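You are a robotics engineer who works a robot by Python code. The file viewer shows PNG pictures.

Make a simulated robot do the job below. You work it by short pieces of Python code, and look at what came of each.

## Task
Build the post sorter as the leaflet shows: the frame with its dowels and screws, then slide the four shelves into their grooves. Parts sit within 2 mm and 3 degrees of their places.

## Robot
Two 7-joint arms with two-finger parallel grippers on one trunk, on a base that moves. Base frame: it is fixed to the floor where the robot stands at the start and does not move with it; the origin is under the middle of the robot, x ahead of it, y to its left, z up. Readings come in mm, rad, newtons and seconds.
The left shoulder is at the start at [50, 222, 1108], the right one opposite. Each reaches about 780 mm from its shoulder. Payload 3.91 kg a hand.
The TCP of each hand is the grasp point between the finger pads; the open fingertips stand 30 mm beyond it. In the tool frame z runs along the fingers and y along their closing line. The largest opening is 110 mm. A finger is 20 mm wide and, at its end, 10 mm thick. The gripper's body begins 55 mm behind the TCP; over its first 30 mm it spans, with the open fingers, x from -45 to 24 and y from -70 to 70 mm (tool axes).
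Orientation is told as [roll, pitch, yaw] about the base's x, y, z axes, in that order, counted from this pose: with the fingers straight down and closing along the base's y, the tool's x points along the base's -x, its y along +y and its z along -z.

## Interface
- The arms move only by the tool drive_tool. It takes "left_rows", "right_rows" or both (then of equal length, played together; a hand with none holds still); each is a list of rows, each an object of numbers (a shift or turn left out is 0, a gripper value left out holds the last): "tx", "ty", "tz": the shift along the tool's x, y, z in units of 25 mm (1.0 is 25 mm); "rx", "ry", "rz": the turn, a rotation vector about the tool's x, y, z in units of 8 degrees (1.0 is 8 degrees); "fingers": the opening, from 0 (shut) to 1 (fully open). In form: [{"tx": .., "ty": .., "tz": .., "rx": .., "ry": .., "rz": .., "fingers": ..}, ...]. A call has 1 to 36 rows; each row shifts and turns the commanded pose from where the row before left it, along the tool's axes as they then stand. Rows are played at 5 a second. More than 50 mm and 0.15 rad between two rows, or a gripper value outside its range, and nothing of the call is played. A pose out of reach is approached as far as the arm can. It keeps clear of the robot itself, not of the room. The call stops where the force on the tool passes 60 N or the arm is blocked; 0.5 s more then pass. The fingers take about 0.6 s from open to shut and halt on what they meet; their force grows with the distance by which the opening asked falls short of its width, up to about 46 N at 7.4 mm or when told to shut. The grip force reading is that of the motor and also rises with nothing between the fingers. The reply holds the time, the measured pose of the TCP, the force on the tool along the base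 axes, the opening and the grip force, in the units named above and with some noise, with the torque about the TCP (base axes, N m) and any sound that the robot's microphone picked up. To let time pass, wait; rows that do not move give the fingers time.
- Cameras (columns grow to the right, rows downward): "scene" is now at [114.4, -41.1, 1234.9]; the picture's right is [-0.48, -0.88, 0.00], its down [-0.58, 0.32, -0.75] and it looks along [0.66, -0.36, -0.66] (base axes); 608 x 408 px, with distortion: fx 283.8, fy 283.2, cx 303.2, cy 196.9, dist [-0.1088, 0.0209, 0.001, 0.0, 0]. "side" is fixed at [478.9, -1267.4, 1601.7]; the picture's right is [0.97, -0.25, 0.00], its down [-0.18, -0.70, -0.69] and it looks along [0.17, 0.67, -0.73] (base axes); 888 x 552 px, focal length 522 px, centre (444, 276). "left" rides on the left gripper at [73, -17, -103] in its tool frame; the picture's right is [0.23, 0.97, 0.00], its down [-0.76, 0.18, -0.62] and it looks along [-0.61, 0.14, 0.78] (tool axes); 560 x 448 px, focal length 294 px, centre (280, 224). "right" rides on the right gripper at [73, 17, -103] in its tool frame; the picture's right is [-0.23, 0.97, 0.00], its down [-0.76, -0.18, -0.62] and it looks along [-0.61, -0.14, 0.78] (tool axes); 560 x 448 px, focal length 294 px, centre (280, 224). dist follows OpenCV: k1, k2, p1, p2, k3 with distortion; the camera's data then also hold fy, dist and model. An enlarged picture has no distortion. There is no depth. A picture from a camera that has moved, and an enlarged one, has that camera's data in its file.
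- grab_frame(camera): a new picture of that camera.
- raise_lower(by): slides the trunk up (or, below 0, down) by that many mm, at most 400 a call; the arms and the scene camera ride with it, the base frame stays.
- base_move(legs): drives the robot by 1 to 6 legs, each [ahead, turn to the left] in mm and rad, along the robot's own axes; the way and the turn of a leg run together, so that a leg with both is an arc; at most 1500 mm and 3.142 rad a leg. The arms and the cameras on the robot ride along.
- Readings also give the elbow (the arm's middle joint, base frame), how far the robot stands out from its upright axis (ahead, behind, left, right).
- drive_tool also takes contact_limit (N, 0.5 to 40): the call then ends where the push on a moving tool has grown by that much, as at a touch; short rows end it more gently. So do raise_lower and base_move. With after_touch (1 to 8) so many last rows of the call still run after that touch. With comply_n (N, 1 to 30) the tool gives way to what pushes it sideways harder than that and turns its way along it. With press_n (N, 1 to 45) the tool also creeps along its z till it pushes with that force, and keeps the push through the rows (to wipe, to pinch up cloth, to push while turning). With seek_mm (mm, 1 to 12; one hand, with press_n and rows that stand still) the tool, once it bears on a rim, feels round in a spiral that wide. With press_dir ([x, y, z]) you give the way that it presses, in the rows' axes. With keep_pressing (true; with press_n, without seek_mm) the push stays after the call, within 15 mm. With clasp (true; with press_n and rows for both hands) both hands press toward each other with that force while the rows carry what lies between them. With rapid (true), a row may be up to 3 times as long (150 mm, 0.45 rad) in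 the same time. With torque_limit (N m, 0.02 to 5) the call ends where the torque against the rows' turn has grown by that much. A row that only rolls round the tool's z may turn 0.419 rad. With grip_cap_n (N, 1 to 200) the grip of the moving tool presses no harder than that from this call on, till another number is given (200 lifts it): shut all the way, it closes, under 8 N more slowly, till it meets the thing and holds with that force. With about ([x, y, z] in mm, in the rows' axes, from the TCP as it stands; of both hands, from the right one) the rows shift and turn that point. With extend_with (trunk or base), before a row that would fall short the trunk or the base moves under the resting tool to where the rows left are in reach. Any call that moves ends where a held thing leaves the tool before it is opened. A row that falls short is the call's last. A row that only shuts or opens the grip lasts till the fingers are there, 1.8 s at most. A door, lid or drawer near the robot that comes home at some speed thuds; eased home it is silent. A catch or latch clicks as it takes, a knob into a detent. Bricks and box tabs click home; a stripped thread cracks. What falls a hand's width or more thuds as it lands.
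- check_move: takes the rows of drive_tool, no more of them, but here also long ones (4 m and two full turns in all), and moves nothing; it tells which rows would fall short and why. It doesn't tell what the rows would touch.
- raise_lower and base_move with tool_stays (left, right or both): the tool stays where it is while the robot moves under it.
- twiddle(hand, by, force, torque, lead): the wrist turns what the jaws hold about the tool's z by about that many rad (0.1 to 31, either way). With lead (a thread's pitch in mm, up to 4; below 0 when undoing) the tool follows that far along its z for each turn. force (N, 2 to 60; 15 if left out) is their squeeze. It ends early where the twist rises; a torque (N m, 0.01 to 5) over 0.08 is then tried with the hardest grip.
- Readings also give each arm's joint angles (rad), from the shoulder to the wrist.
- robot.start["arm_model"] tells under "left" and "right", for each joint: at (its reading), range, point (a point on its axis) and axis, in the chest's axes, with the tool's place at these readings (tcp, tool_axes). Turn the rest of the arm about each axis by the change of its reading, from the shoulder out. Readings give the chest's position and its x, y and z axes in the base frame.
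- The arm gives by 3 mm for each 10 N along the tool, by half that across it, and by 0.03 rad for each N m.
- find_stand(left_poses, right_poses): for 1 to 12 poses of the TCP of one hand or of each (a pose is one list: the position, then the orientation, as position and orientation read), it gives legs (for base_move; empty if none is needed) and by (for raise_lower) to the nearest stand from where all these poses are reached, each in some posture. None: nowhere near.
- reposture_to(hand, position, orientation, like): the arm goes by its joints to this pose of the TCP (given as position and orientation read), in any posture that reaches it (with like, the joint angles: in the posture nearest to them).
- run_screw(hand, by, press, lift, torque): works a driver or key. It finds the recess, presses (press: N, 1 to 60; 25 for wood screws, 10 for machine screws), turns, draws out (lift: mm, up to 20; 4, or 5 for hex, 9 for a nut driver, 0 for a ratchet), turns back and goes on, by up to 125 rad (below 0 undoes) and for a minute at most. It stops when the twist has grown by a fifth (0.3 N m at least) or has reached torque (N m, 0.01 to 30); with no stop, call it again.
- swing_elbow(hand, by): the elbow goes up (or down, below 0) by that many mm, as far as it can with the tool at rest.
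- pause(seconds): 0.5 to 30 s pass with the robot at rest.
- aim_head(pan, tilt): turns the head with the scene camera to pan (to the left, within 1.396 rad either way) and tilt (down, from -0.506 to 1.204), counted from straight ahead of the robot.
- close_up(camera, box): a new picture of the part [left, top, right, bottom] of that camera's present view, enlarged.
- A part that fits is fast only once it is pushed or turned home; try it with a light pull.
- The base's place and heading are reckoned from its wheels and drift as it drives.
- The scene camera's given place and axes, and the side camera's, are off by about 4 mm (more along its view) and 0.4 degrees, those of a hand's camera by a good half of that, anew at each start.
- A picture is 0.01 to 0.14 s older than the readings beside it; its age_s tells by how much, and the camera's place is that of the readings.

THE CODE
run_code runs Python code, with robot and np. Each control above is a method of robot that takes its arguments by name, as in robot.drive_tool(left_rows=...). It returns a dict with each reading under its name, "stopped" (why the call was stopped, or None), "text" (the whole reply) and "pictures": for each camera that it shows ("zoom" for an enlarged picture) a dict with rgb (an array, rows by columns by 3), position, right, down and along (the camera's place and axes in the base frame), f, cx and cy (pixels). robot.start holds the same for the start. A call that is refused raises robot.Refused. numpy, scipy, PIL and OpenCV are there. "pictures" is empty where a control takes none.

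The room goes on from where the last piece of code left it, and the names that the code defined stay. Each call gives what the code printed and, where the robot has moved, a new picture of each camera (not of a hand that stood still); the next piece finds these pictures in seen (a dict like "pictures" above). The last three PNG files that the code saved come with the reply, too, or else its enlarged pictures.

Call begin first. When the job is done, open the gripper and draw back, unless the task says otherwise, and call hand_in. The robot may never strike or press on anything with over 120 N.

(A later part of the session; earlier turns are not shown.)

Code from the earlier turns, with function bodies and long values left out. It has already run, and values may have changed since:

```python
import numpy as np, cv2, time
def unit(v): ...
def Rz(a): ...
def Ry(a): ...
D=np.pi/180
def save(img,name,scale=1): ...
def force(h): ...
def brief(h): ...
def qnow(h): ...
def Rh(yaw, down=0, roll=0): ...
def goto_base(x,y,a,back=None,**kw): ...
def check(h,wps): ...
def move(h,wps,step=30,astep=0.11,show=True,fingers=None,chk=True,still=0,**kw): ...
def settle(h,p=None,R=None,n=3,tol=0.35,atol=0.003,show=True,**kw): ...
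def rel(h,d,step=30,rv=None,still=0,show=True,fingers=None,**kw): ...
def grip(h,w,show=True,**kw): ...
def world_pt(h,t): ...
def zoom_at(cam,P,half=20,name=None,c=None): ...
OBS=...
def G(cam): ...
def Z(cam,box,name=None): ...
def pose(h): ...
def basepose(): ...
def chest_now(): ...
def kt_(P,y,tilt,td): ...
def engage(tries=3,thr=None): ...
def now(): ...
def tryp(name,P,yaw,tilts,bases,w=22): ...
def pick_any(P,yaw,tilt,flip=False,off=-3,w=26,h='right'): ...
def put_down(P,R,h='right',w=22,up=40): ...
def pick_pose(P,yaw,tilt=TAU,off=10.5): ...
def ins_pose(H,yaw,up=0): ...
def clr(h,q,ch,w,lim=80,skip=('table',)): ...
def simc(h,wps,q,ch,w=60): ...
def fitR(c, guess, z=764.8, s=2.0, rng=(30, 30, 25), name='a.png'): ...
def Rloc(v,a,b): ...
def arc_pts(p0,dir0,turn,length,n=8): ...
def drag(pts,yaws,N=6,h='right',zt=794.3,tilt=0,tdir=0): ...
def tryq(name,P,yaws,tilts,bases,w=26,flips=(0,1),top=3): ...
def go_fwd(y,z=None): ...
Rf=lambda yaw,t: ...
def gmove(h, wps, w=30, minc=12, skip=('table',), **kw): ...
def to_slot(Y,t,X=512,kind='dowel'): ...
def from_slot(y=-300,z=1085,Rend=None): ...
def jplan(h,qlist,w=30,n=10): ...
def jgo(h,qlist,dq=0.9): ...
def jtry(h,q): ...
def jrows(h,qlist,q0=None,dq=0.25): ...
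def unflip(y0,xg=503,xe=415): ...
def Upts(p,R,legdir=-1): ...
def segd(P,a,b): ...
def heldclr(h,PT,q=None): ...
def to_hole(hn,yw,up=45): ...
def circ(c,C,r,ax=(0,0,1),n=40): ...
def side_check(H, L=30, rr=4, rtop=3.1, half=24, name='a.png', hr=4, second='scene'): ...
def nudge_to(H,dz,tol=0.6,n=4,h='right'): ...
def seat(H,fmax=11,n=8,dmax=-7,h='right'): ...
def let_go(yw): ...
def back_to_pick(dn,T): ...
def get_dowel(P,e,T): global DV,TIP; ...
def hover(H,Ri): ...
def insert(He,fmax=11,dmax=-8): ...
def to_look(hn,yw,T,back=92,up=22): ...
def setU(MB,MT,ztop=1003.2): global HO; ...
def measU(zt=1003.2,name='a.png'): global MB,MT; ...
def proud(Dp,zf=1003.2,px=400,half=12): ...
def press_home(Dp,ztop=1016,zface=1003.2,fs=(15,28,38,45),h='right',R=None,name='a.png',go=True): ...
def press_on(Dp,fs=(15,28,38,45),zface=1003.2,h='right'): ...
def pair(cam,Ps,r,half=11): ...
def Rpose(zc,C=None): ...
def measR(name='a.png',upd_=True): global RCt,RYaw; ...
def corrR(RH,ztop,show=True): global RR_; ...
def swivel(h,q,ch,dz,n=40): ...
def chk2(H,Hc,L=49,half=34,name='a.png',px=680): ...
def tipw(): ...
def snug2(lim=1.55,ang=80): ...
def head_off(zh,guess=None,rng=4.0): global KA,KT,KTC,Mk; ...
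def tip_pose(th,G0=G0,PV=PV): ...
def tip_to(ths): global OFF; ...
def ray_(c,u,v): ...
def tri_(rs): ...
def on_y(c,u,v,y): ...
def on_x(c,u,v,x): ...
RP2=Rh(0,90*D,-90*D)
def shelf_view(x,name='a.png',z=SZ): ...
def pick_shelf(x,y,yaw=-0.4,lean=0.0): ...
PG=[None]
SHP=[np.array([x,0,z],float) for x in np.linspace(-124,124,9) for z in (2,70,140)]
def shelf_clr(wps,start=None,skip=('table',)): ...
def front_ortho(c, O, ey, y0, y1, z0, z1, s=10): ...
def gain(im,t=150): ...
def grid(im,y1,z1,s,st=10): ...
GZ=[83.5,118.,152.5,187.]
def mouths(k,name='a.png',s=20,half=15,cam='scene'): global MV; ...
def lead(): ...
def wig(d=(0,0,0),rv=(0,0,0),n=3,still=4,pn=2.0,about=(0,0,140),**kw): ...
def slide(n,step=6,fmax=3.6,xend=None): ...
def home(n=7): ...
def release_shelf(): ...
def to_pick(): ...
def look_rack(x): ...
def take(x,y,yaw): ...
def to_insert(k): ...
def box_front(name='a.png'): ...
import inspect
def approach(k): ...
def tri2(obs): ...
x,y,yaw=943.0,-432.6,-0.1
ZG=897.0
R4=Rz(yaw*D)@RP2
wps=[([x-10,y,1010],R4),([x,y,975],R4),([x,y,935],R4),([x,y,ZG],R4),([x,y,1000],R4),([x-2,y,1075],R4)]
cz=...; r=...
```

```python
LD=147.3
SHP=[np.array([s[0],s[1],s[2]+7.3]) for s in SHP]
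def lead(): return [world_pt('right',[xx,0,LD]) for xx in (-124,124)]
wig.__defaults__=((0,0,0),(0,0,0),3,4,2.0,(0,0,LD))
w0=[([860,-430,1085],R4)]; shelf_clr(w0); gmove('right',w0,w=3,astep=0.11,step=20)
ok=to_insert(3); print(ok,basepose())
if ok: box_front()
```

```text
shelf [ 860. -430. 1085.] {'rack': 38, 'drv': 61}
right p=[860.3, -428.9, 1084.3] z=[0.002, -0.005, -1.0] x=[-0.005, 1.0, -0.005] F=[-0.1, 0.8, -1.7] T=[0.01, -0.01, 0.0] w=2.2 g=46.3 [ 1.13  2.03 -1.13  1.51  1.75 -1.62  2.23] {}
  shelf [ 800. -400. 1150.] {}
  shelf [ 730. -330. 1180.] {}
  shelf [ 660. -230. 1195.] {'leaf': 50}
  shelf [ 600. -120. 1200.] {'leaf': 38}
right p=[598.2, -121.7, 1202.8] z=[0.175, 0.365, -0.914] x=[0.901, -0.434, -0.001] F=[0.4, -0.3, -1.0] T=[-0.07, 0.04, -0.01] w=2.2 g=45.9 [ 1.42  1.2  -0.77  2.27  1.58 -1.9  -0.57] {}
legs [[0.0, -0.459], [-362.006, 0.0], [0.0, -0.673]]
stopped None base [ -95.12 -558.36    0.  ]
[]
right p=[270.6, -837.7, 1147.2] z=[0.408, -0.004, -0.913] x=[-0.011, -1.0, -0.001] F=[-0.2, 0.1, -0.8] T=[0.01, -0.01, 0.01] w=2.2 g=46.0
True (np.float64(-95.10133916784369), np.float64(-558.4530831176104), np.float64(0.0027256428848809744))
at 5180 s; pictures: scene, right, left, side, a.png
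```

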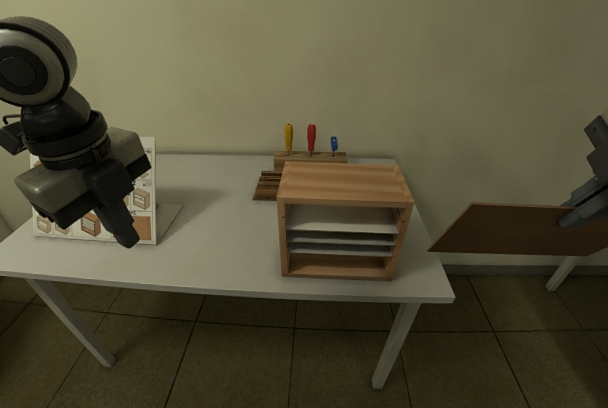

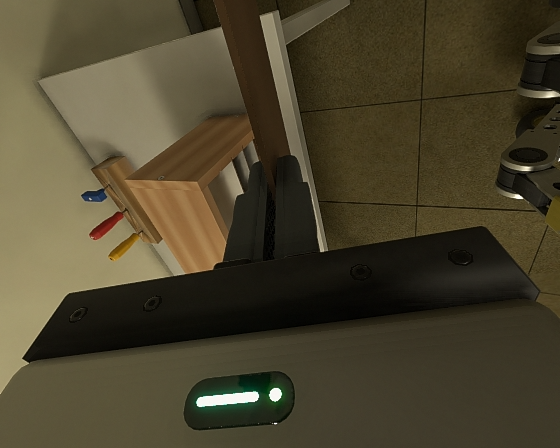

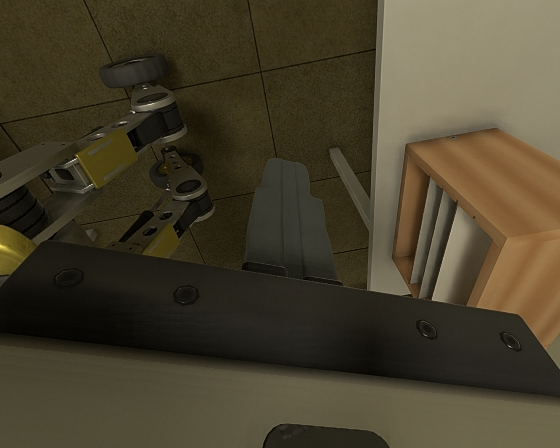

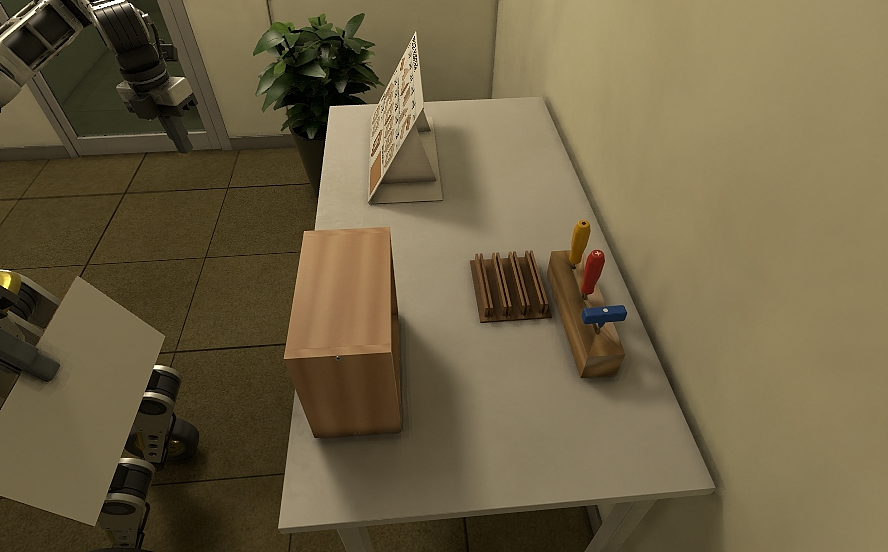

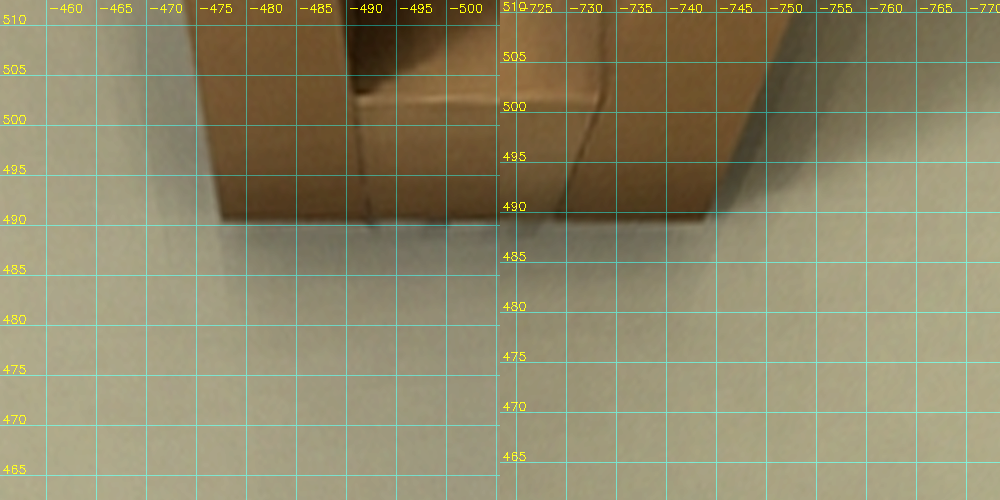

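```python
cl=np.array([490.3,-477.6,750]); cr=np.array([489.0,-743.7,750])
BO=(cl+cr)/2; EY=unit(cl-cr); byaw=np.degrees(np.arctan2(-EY[0],EY[1])); print(BO,byaw)
k=3; dz=34.5*k; RI=Rh((byaw+0.2)*D,0,90*D); yc=BO[1]+3.5; x0=BO[0]-162-7.3
wps=[([355,-800,930+dz],Rh(0,62*D,90*D)),([330,-720,870+dz],Rh(0,35*D,90*D)),([316,-650,840+dz],Rh(0,12*D,90*D)),([x0,yc,830+dz],RI)]
shelf_clr(wps); t=check('right',wps)['text']; print(t[:300])
if 'every row is in reach' in t:
    gmove('right',wps,w=3,astep=0.11)
    settle('right',[x0,yc,830.5+dz],RI)
    r=rel('right',[17,0,0],step=4,contact_limit=2,still=2)
    r=rel('right',[17,0,0],step=1,contact_limit=1.5,still=2)
    print(lead()); mouths(k)
```

```text
[ 489.65 -610.65  750.  ] -0.27990951072052056
  shelf [ 355. -800. 1034.] {'U': 63}
  shelf [ 330. -720.  974.] {'U': 36}
  shelf [ 316. -650.  944.] {'U': 27}
  shelf [ 320. -607.  934.] {'U': 19}
every row is in reach
right p=[320.4, -604.9, 933.6] z=[1.0, 0.001, 0.002] x=[0.001, -1.0, 0.0] F=[0.4, -0.2, -0.5] T=[0.02, 0.05, 0.0] w=2.2 g=46.5 [ 0.69  0.45 -1.65  2.02 -0.91 -1.62  0.04] {}
settled 2 err [-0.51 -0.88 -0.2 ] 0.0047
right p=[337.6, -607.1, 933.3] z=[1.0, 0.002, 0.003] x=[0.002, -1.0, -0.001] F=[-0.0, 0.2, -1.0] T=[-0.01, 0.07, -0.01] w=2.2 g=46.3
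STOP stopped in row 13 (right hand): the force on the tool changed by as much as was asked; the commanded pose now lies on the row's line, as far along as the tool got
right p=[349.3, -606.6, 934.3] z=[1.0, 0.002, 0.003] x=[0.002, -1.0, -0.001] F=[0.2, 0.3, -0.6] T=[-0.02, 0.04, 0.01] w=2.2 g=45.9
[array([ 496.32, -482.33,  934.9 ]), array([ 496.8 , -730.33,  934.65])]
at 5192 s; pictures: scene, right, side, a.png
```

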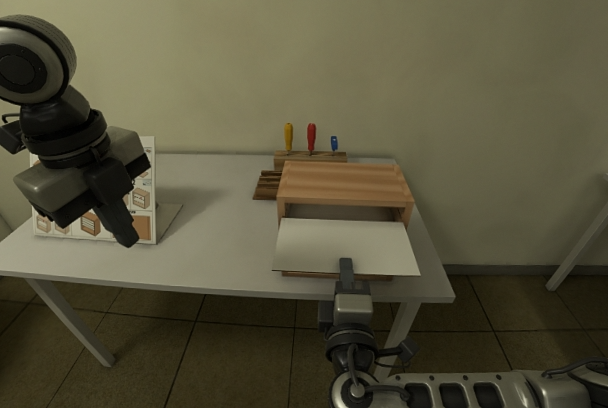

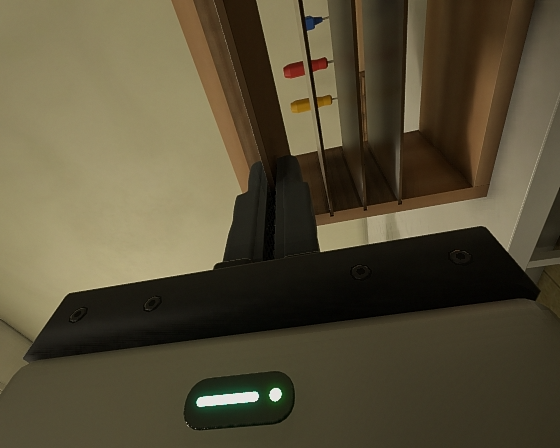

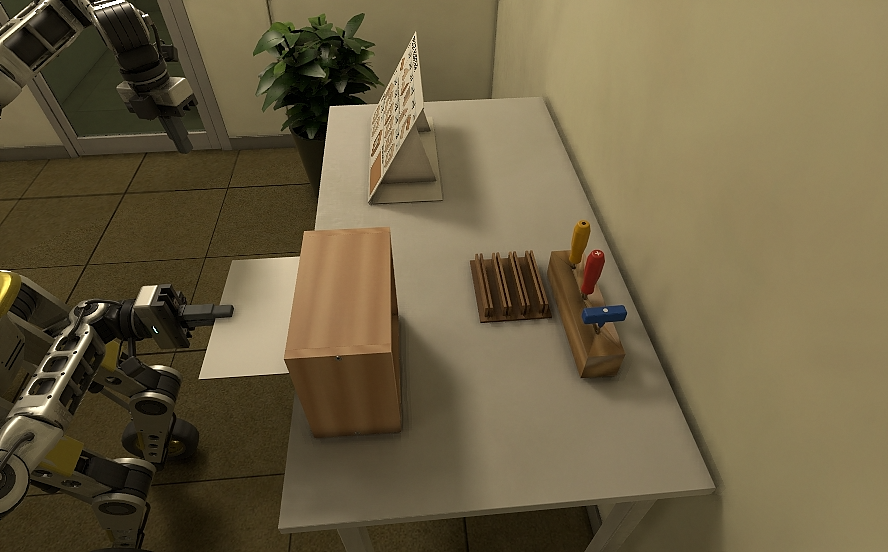

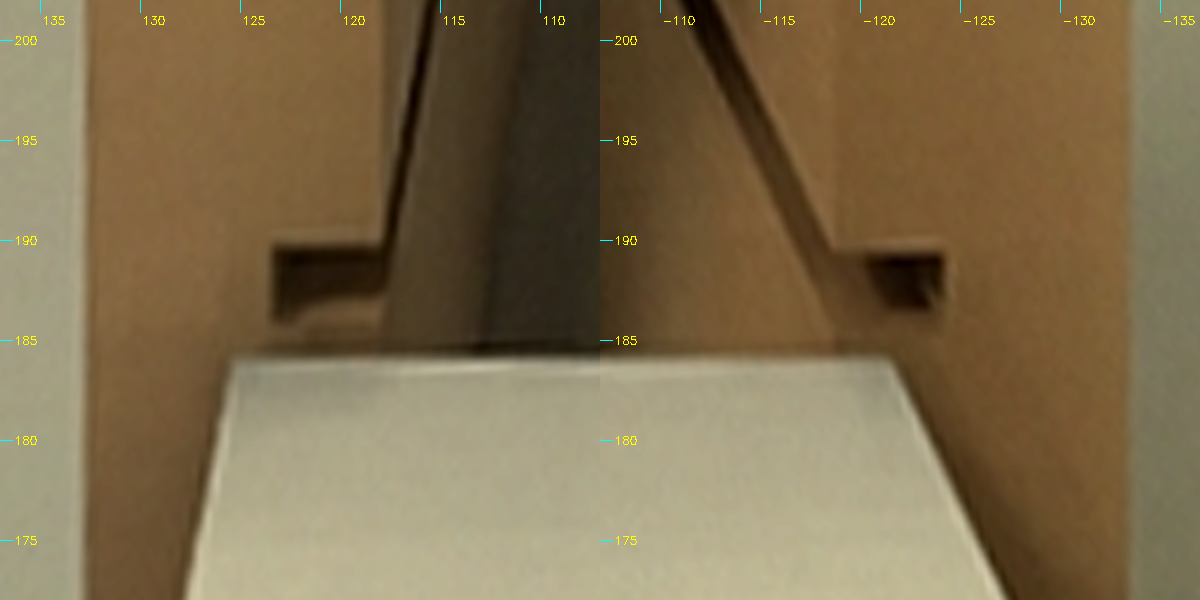

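```python
r=wig(d=(0,-2.2,2.0),rv=(0.05,0,0),pn=1.5,n=4)
mouths(3)
```

```text
lead [[496.2, -484.0, 937.4], [496.7, -732.0, 937.7]] F [-2.2  0.5 -0.3] T [-0.01  0.09  0.31] []
at 5193 s; pictures: scene, side, a.png
```

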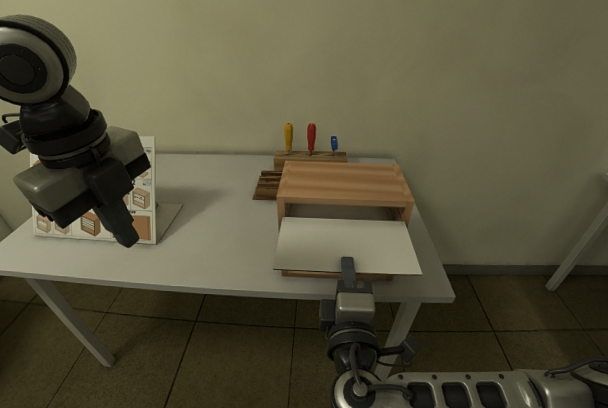

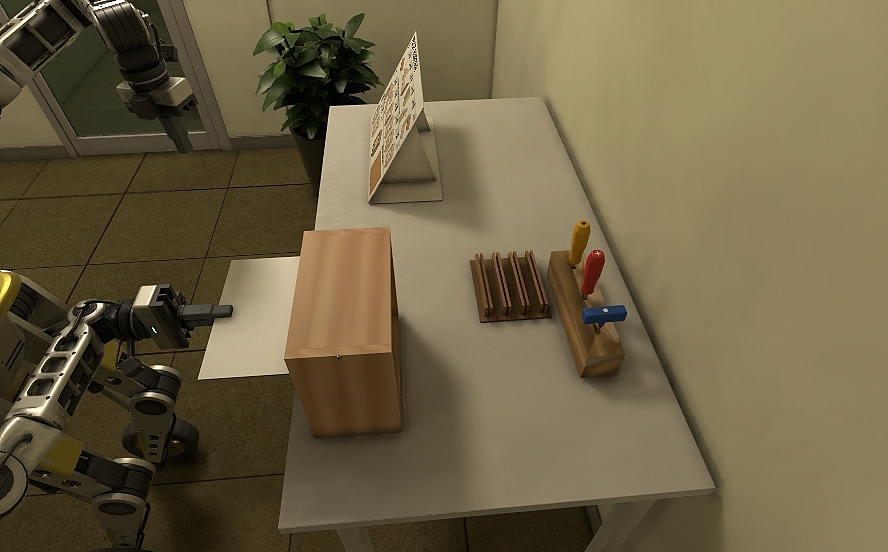

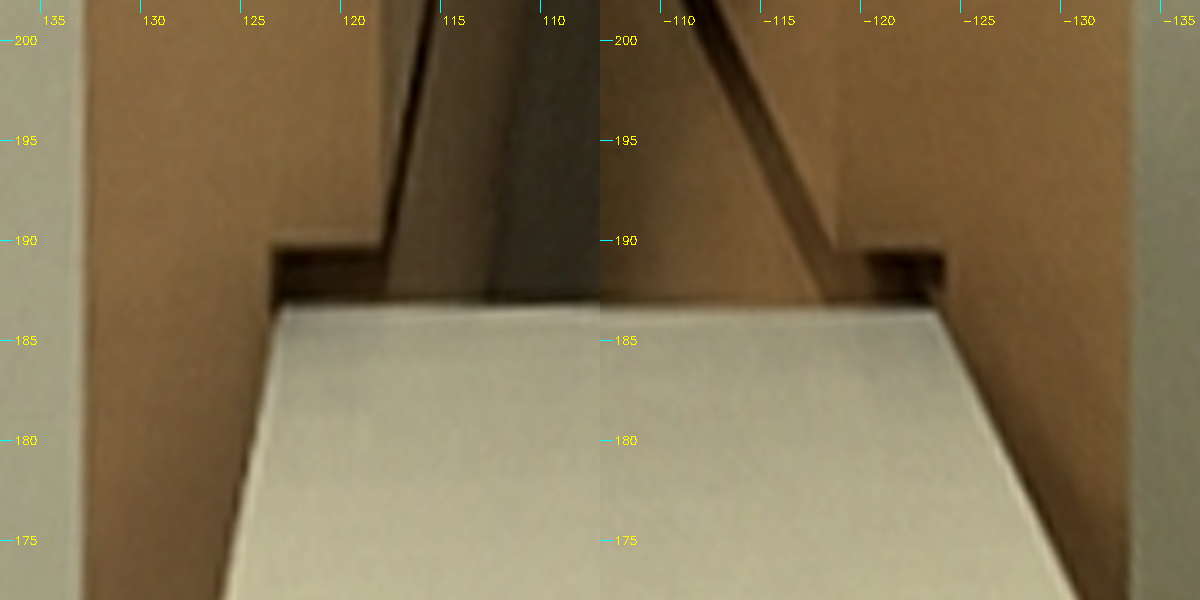

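```python
r=wig(d=(0,0,2.4),rv=(0,0,0.08),pn=1.5,n=4)
mouths(3)
```

```text
lead [[497.2, -483.7, 940.3], [497.7, -731.7, 940.0]] F [ 1.1  0.9 -0.9] T [-0.01  0.05 -0.03] []
at 5195 s; pictures: scene, side, a.png
```

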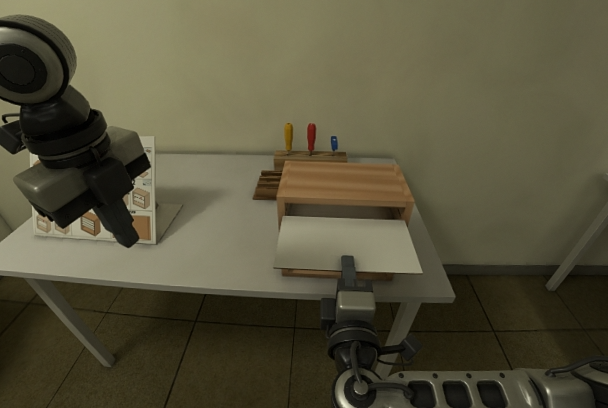

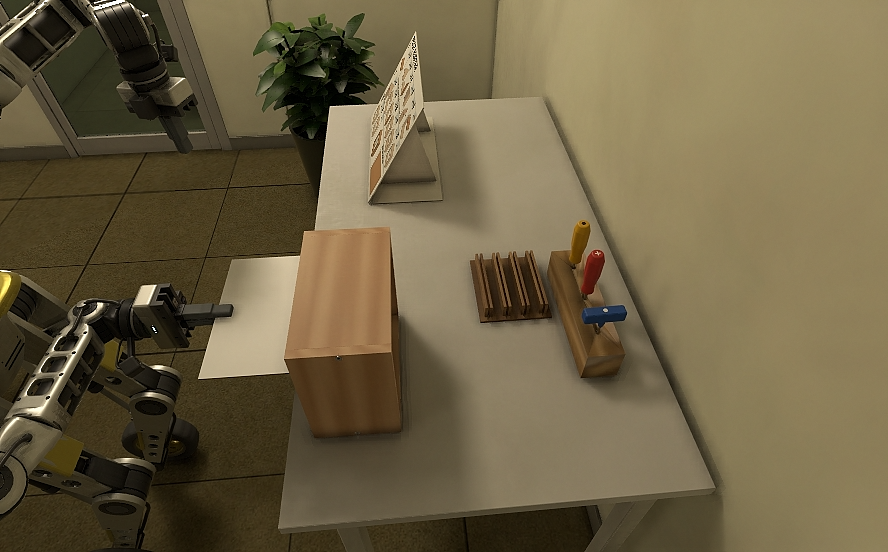

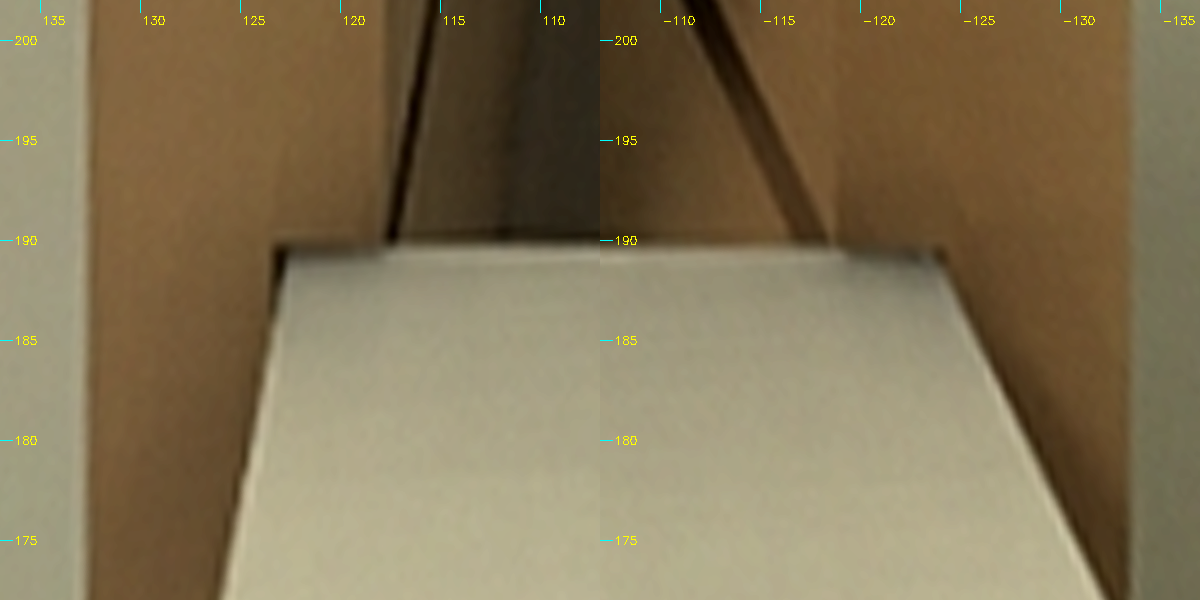

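```python
r=wig(d=(3,0.15,0),pn=0,n=4,contact_limit=3)
mouths(3)
if not r['stopped'] and force('right')[0]>-1.8:
    r=slide(4,5)
    if not r['stopped']: r=slide(14,9,xend=476)
```

```text
lead [[500.6, -483.9, 939.2], [501.0, -731.9, 938.9]] F [-0.2 -0.3 -0.4] T [0.04 0.04 0.  ] []
[ 358.  -609.7  938.5] yaw 0.11 pit 0.36 [-0.2  0.3  0.3] [ 0.03 -0.06  0.06] 
[ 361.5 -610.3  939.1] yaw 0.05 pit 0.36 [-0.3 -1.1  0.9] [ 0.01 -0.06  0.  ] 
[ 369.4 -608.6  939.1] yaw 0.05 pit 0.47 [ 0.1 -0.2  1.2] [ 0.   -0.12 -0.03] 
[ 374.1 -608.7  937.7] yaw 0.05 pit 0.36 [-0.3 -0.2  0.8] [ 0.03 -0.04 -0.04] 
[ 382.4 -606.6  938.9] yaw 0.11 pit 0.3 [0.4 0.3 0.5] [-0.01 -0.06 -0.06] 
[ 390.2 -609.1  938.6] yaw 0.11 pit 0.3 [ 0.2 -0.6  1.2] [ 0.01 -0.09 -0.01] 
[ 398.7 -609.   939.7] yaw 0.11 pit 0.3 [-0.3 -0.4  0. ] [-0.01  0.03 -0.02] 
[ 408.8 -608.5  939.3] yaw 0.11 pit 0.3 [-0.5 -0.2 -0.7] [ 0.   -0.01 -0.07] 
[ 418.9 -608.6  939.6] yaw 0.11 pit 0.3 [-1.1 -1.3  0.3] [-0.01 -0.01 -0.01] 
[ 427.5 -608.   939. ] yaw 0.11 pit 0.18 [ 0.9 -0.5 -0.4] [ 0.01  0.02 -0.02] 
[ 437.1 -609.6  939.7] yaw 0.11 pit 0.18 [-0.3 -0.4  0.2] [-0.04  0.05 -0.03] 
[ 443.7 -609.3  939.1] yaw 0.11 pit 0.3 [ 0.  -0.1  0.2] [ 0.02 -0.02 -0.03] STOP
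at 5217 s; pictures: scene, right, side, a.png
```

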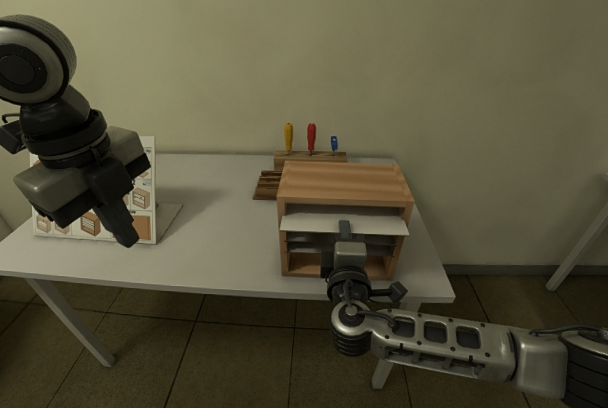

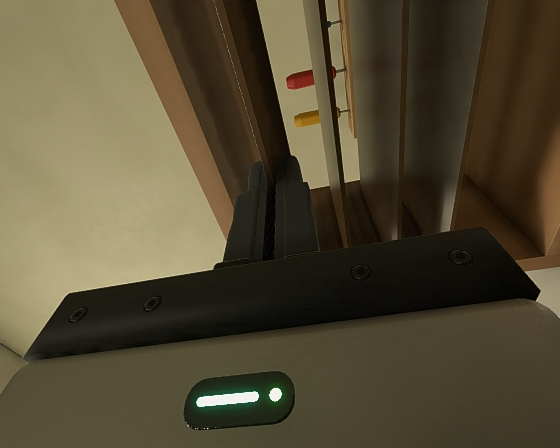

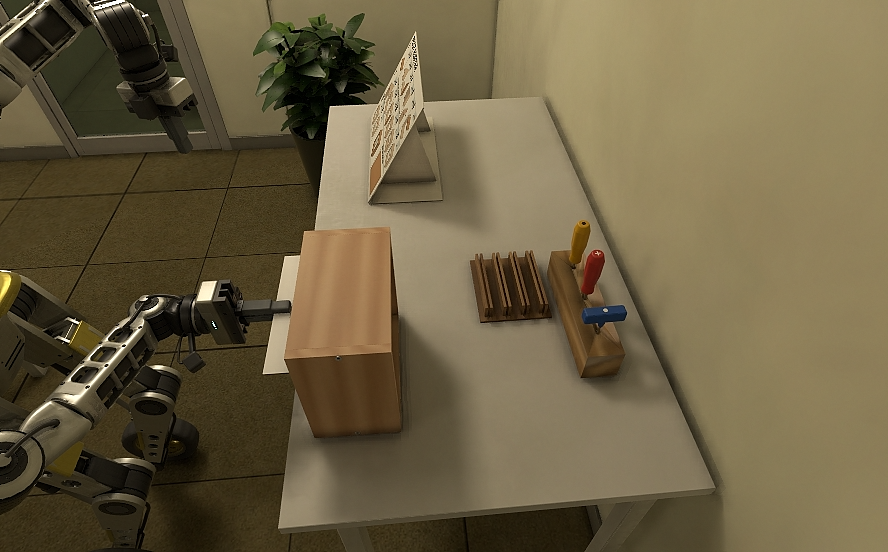

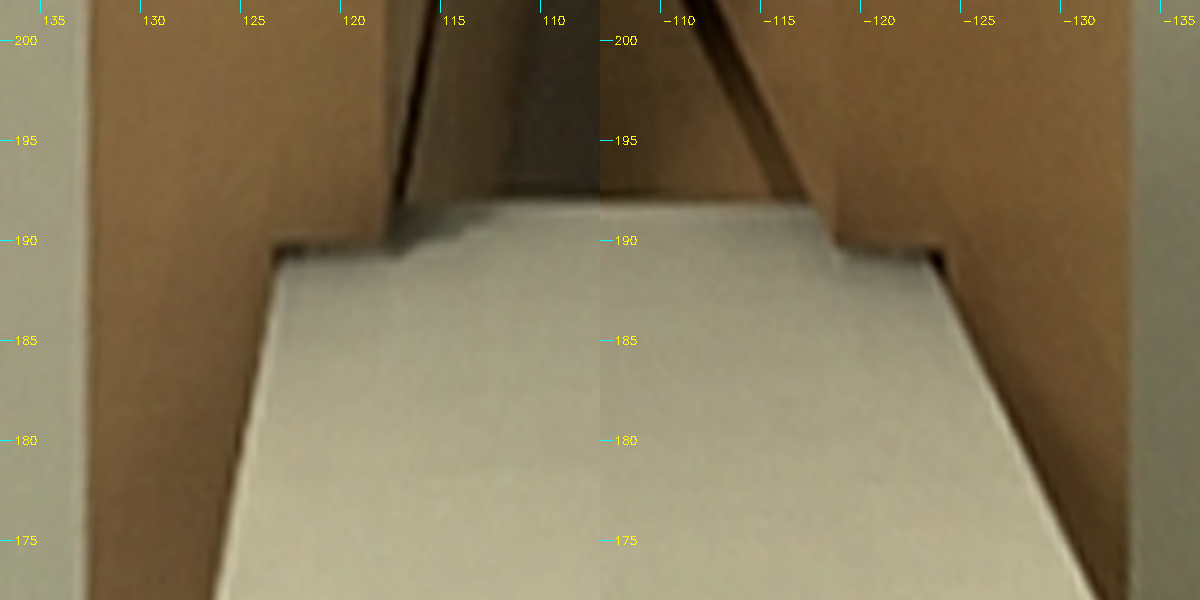

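```python
r=slide(8,7,xend=477)
```

```text
[ 450.6 -607.7  939.4] yaw 0.11 pit 0.3 [ 0.   0.4 -0.4] [ 0.   -0.01 -0.05] 
[ 456.1 -608.7  939.3] yaw 0.11 pit 0.3 [-0.3  0.2  0.1] [ 0.01  0.   -0.03] 
[ 456.5 -608.7  939.4] yaw -0.0 pit 0.3 [ 0.3 -0.   0.7] [ 0.04 -0.   -0.01] STOP
at 5221 s; pictures: scene, right, side
```

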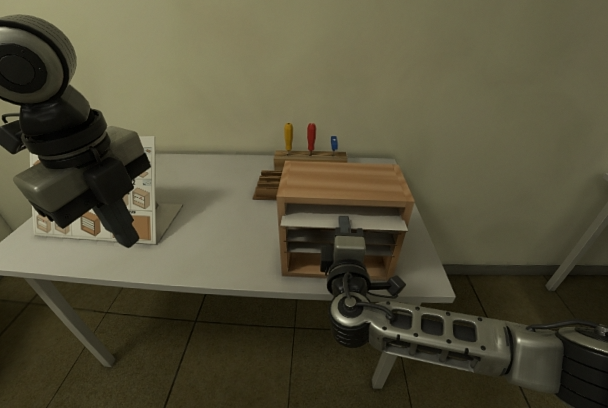

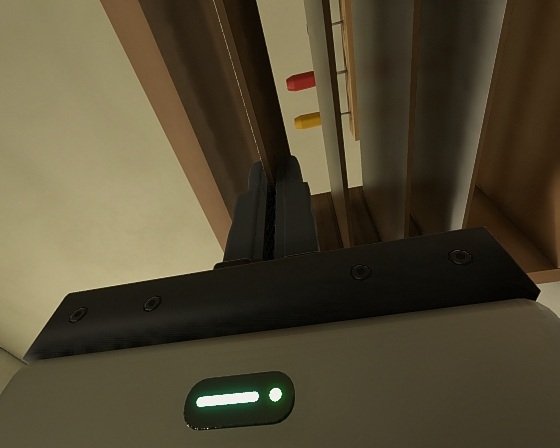

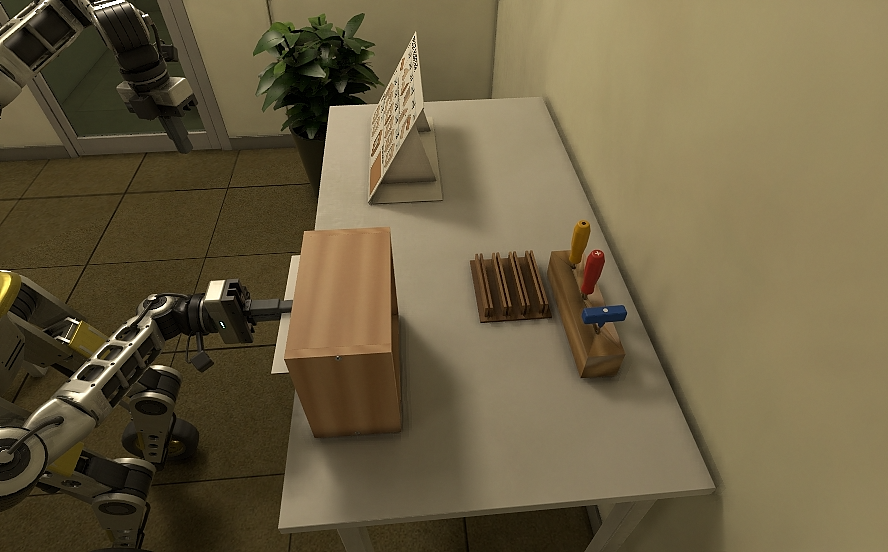

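```python
for i in range(3):
    r=slide(7,5,fmax=4.2,xend=479)
    if pose('right')[0][0]>479 or force('right')[0]<-2.5: break
print(brief('right'))
```

```text
[ 461.9 -608.7  941.2] yaw 0.11 pit 0.07 [-0.  -0.9 -0.6] [0.02 0.12 0.01] 
[ 466.1 -608.   939. ] yaw -0.06 pit 0.18 [ 0.5 -2.8 -0.2] [-0.    0.   -0.01] 
[ 473.1 -608.6  940.7] yaw -0.06 pit 0.07 [ 0.4 -0.2 -0.7] [-0.    0.06 -0.06] 
[ 478.8 -608.7  940.1] yaw 0.17 pit 0.13 [ 0.1 -0.7 -2.2] [ 0.02  0.07 -0.05] 
[ 482.4 -608.6  941.5] yaw 0.11 pit 0.18 [ 0.6 -0.3 -1.2] [0.02 0.01 0.  ] 
right p=[482.4, -608.6, 941.5] z=[1.0, 0.002, 0.003] x=[0.002, -1.0, 0.002] F=[0.6, -0.3, -2.1] T=[0.02, 0.07, 0.0] w=2.2 g=46.5
at 5228 s; pictures: scene, right, side
```

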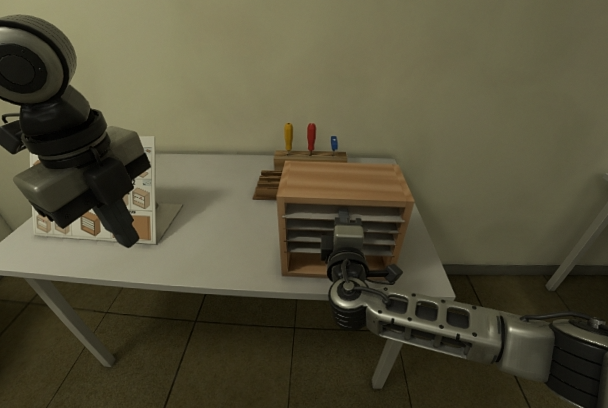

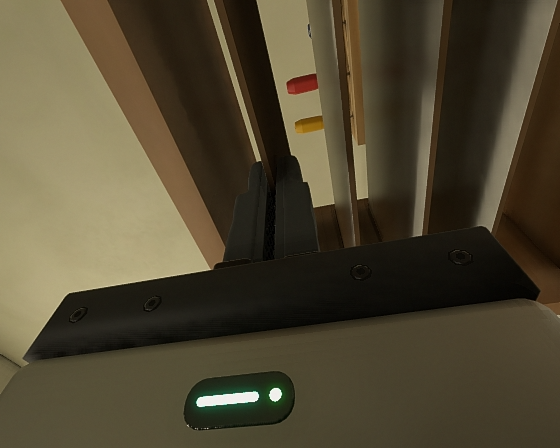

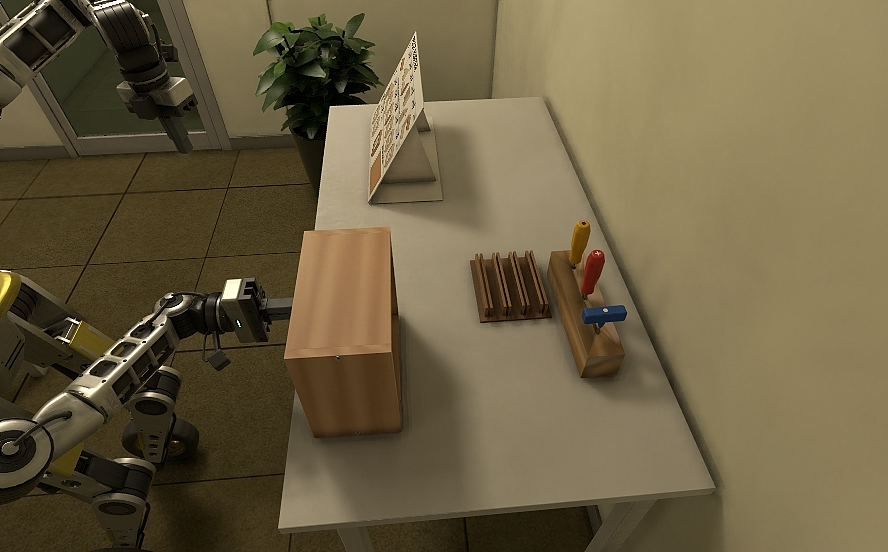

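```python
r=wig(d=(1,0,-0.5),pn=0,n=2,still=3)
home(8); print(brief('right')); mouths(3)
```

```text
lead [[631.9, -484.9, 939.3], [632.3, -732.9, 939.8]] F [-0.1  0.2 -0.9] T [ 0.    0.03 -0.04] []
lead [[632.4, -485.0, 940.9], [632.9, -733.0, 941.4]] F [-0.9 -0.3  0.4] T [ 0.05  0.03 -0.08] []
lead [[633.4, -484.1, 940.0], [633.7, -732.1, 940.0]] F [-0.6  0.1  2.7] T [0.03 0.04 0.  ] []
lead [[635.1, -485.6, 939.6], [635.4, -733.6, 939.6]] F [0.5 0.1 1.6] T [ 0.01  0.04 -0.02] []
lead [[636.3, -484.3, 940.4], [636.6, -732.3, 940.4]] F [-2.3  1.2 -0.2] T [ 0.02  0.07 -0.02] []
right p=[489.1, -608.5, 939.5] z=[1.0, 0.001, 0.006] x=[0.001, -1.0, -0.0] F=[-2.3, 1.2, -0.2] T=[0.02, 0.07, -0.02] w=2.2 g=45.7
at 5235 s; pictures: scene, right, side, a.png
```

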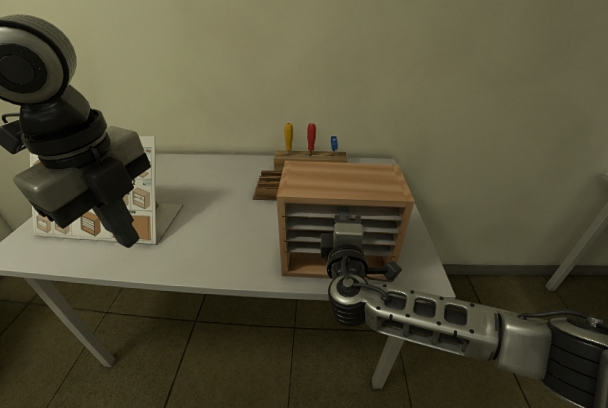

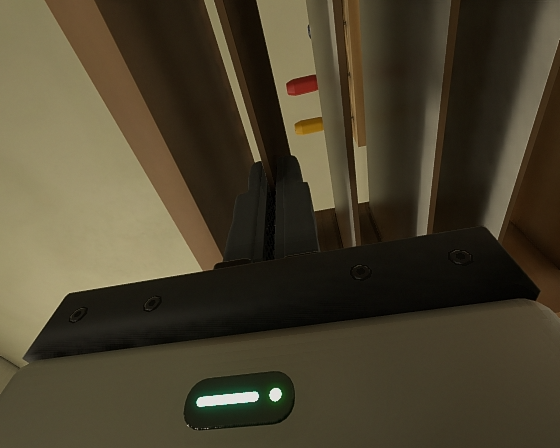

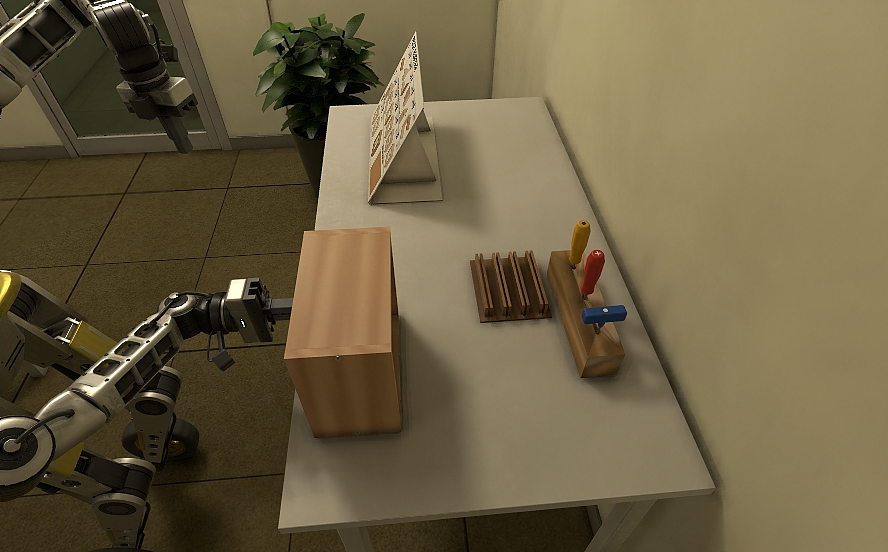

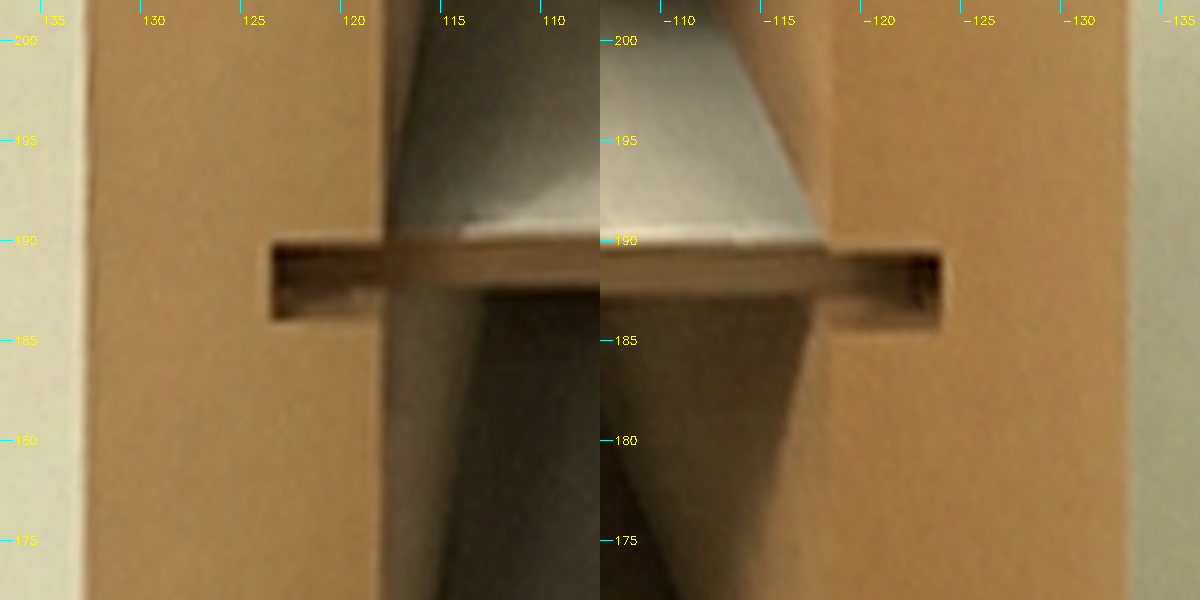

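```python
release_shelf()
r=rel('right',[-45,0,0],step=10)
def allmouths(name='a.png',s=30,hy=9,hz=5):
    rows=[]
    for k in (3,2,1,0):
        ims=[]
        for sg in (1,-1):
            cz=zoom_at('scene',BO+sg*118*EY+[0,0,GZ[k]],14); y1=sg*117+hy
            ims.append(gain(front_ortho(cz,BO,EY,y1-2*hy,y1,GZ[k]+1-hz,GZ[k]+1+hz,s),170))
        rows.append(np.hstack(ims))
    save(np.vstack(rows),name)
allmouths(); print(G('scene')['position'])
```

```text
lead [[636.3, -484.3, 940.4], [636.6, -732.3, 940.4]] F [-1.9  0.1 -0.4] T [-0.    0.07 -0.02] []
right p=[489.3, -608.7, 939.6] z=[1.0, -0.001, 0.004] x=[-0.001, -1.0, -0.0] F=[0.7, 0.4, 0.0] T=[-0.0, 0.02, -0.02] w=12.1 g=0.0
right p=[439.0, -609.4, 939.7] z=[1.0, -0.001, 0.004] x=[-0.001, -1.0, -0.0] F=[0.0, -0.2, 0.3] T=[-0.02, 0.02, 0.05] w=12.1 g=0.1
right p=[394.0, -609.3, 937.8] z=[1.0, -0.001, 0.004] x=[-0.001, -1.0, -0.0] F=[0.9, 1.1, 0.2] T=[-0.01, -0.01, 0.01] w=12.1 g=0.1
[  42.65 -556.5  1300.04]
at 5241 s; pictures: scene, right, side, a.png
```

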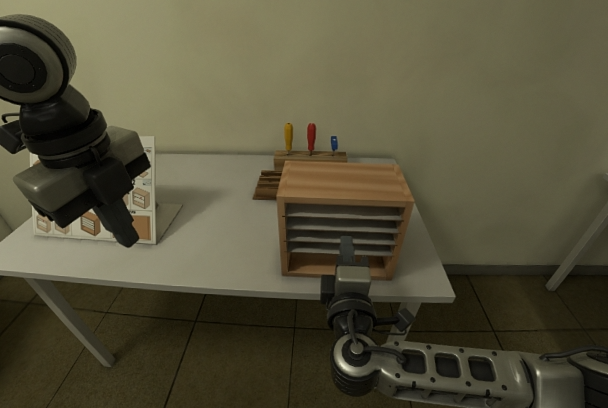

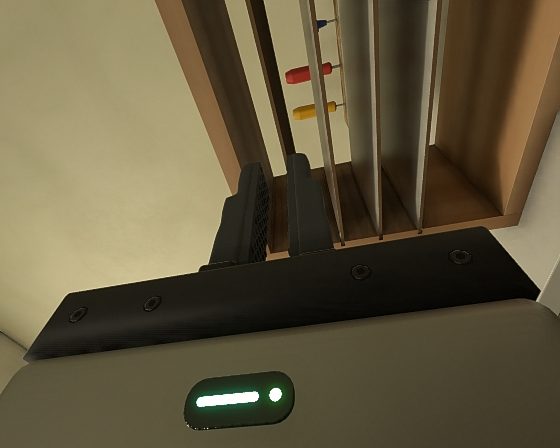

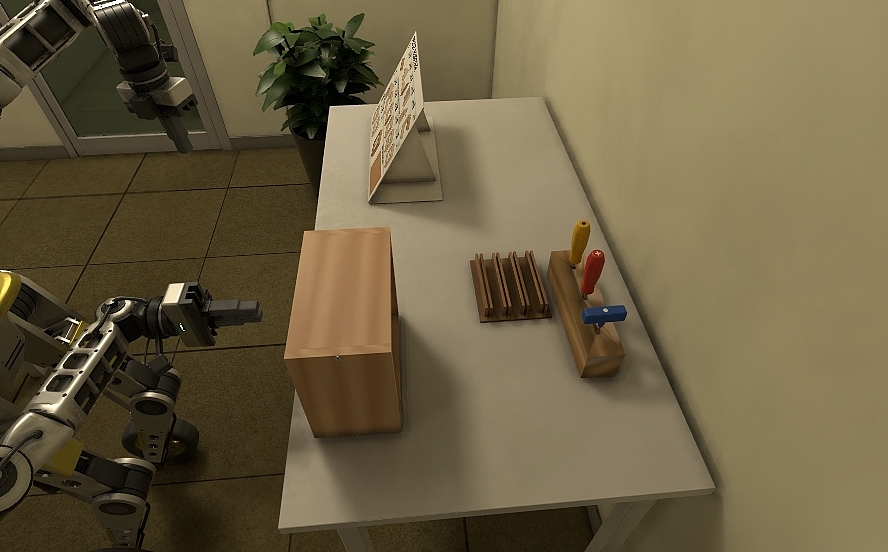

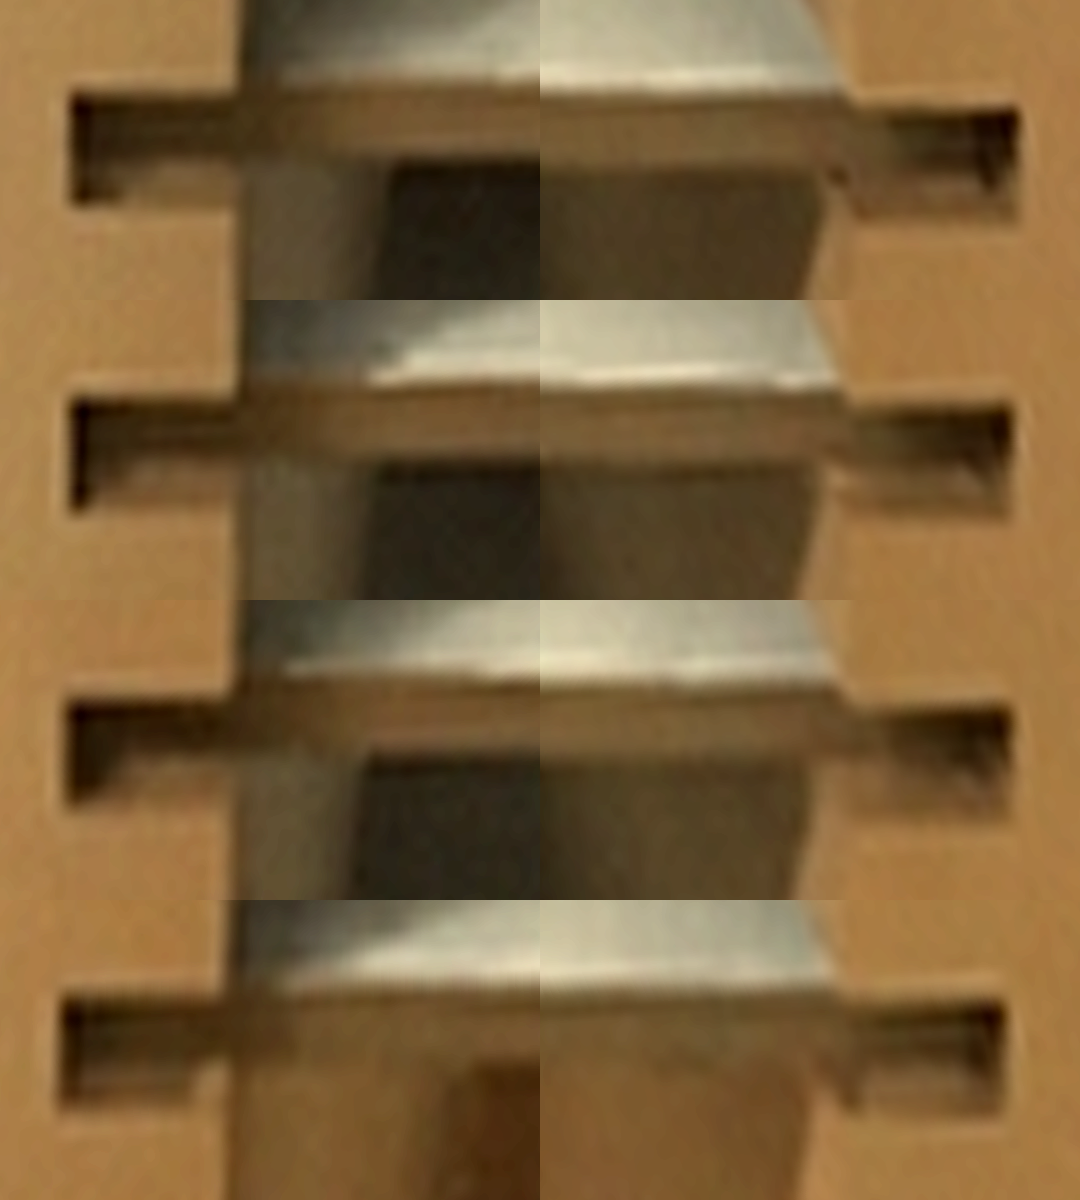

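```python
c=Z('scene',[70,205,110,240]); save(gain(c['rgb']),'a.png')
print({k:v for k,v in OBS.items() if k.startswith('lf')})
print(brief('left'), basepose(), chest_now()[0])
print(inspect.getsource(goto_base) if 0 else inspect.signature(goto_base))
```

```text
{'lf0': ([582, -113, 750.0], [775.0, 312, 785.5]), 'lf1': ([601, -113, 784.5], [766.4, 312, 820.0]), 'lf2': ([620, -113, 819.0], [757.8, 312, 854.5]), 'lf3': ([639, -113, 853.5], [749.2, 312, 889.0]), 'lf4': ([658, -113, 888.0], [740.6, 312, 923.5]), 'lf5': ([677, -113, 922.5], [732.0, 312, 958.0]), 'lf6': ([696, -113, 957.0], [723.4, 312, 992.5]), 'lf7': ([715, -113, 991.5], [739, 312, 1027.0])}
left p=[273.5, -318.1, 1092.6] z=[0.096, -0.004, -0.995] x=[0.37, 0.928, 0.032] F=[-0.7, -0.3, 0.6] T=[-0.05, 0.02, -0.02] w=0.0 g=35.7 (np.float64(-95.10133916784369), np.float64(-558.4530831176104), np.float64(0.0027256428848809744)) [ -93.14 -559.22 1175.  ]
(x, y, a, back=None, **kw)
at 5241 s; pictures: a.png
```

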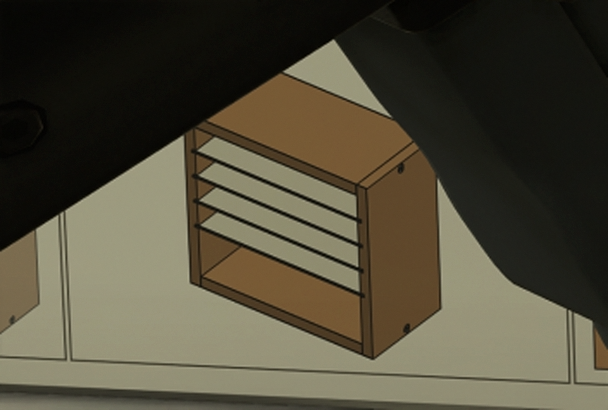

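```python
RI=Rh(0.0,0,90*D)
def recess_pic(k,name='a.png',s=50,hy=9,hz=5):
    ims=[]
    for sg in (1,-1):
        cz=zoom_at('scene',BO+sg*118*EY+[0,0,GZ[k]],14); y1=sg*117+hy
        ims.append(gain(front_ortho(cz,BO,EY,y1-2*hy,y1,GZ[k]+1-hz,GZ[k]+1+hz,s),170))
    save(np.vstack(ims),name)
def at_shelf(k):
    z=750+GZ[k]+2.0
    gmove('right',[([440,-608.5,z],RI)],w=12,astep=0.1,step=10,minc=5)
    settle('right',[455,-608.5,z],RI,n=3,tol=0.6)
    r=move('right',[([488,-608.5,z],RI)],step=4,contact_limit=2.5)
    if r['stopped']: return False
    settle('right',[488,-608.5,z],RI,n=2,tol=0.7); return True
ok=at_shelf(1); print(ok); recess_pic(1)
```

```text
right p=[441.3, -607.1, 870.8] z=[1.0, -0.001, 0.004] x=[-0.001, -1.0, -0.0] F=[-0.0, 0.8, 1.4] T=[0.02, -0.05, -0.01] w=12.1 g=0.0 [ 0.74  0.34 -1.54  1.49 -0.87 -1.27  0.3 ] {'U': 16}
settled 2 err [-1.41  0.41  0.  ] 0.0086
right p=[487.4, -609.1, 869.0] z=[1.0, -0.001, 0.007] x=[-0.001, -1.0, 0.0] F=[0.4, 0.2, 0.0] T=[0.01, -0.01, 0.01] w=12.1 g=0.0
settled 1 err [1.06 0.17 1.9 ] 0.0055
True
at 5249 s; pictures: scene, right, side, a.png
```

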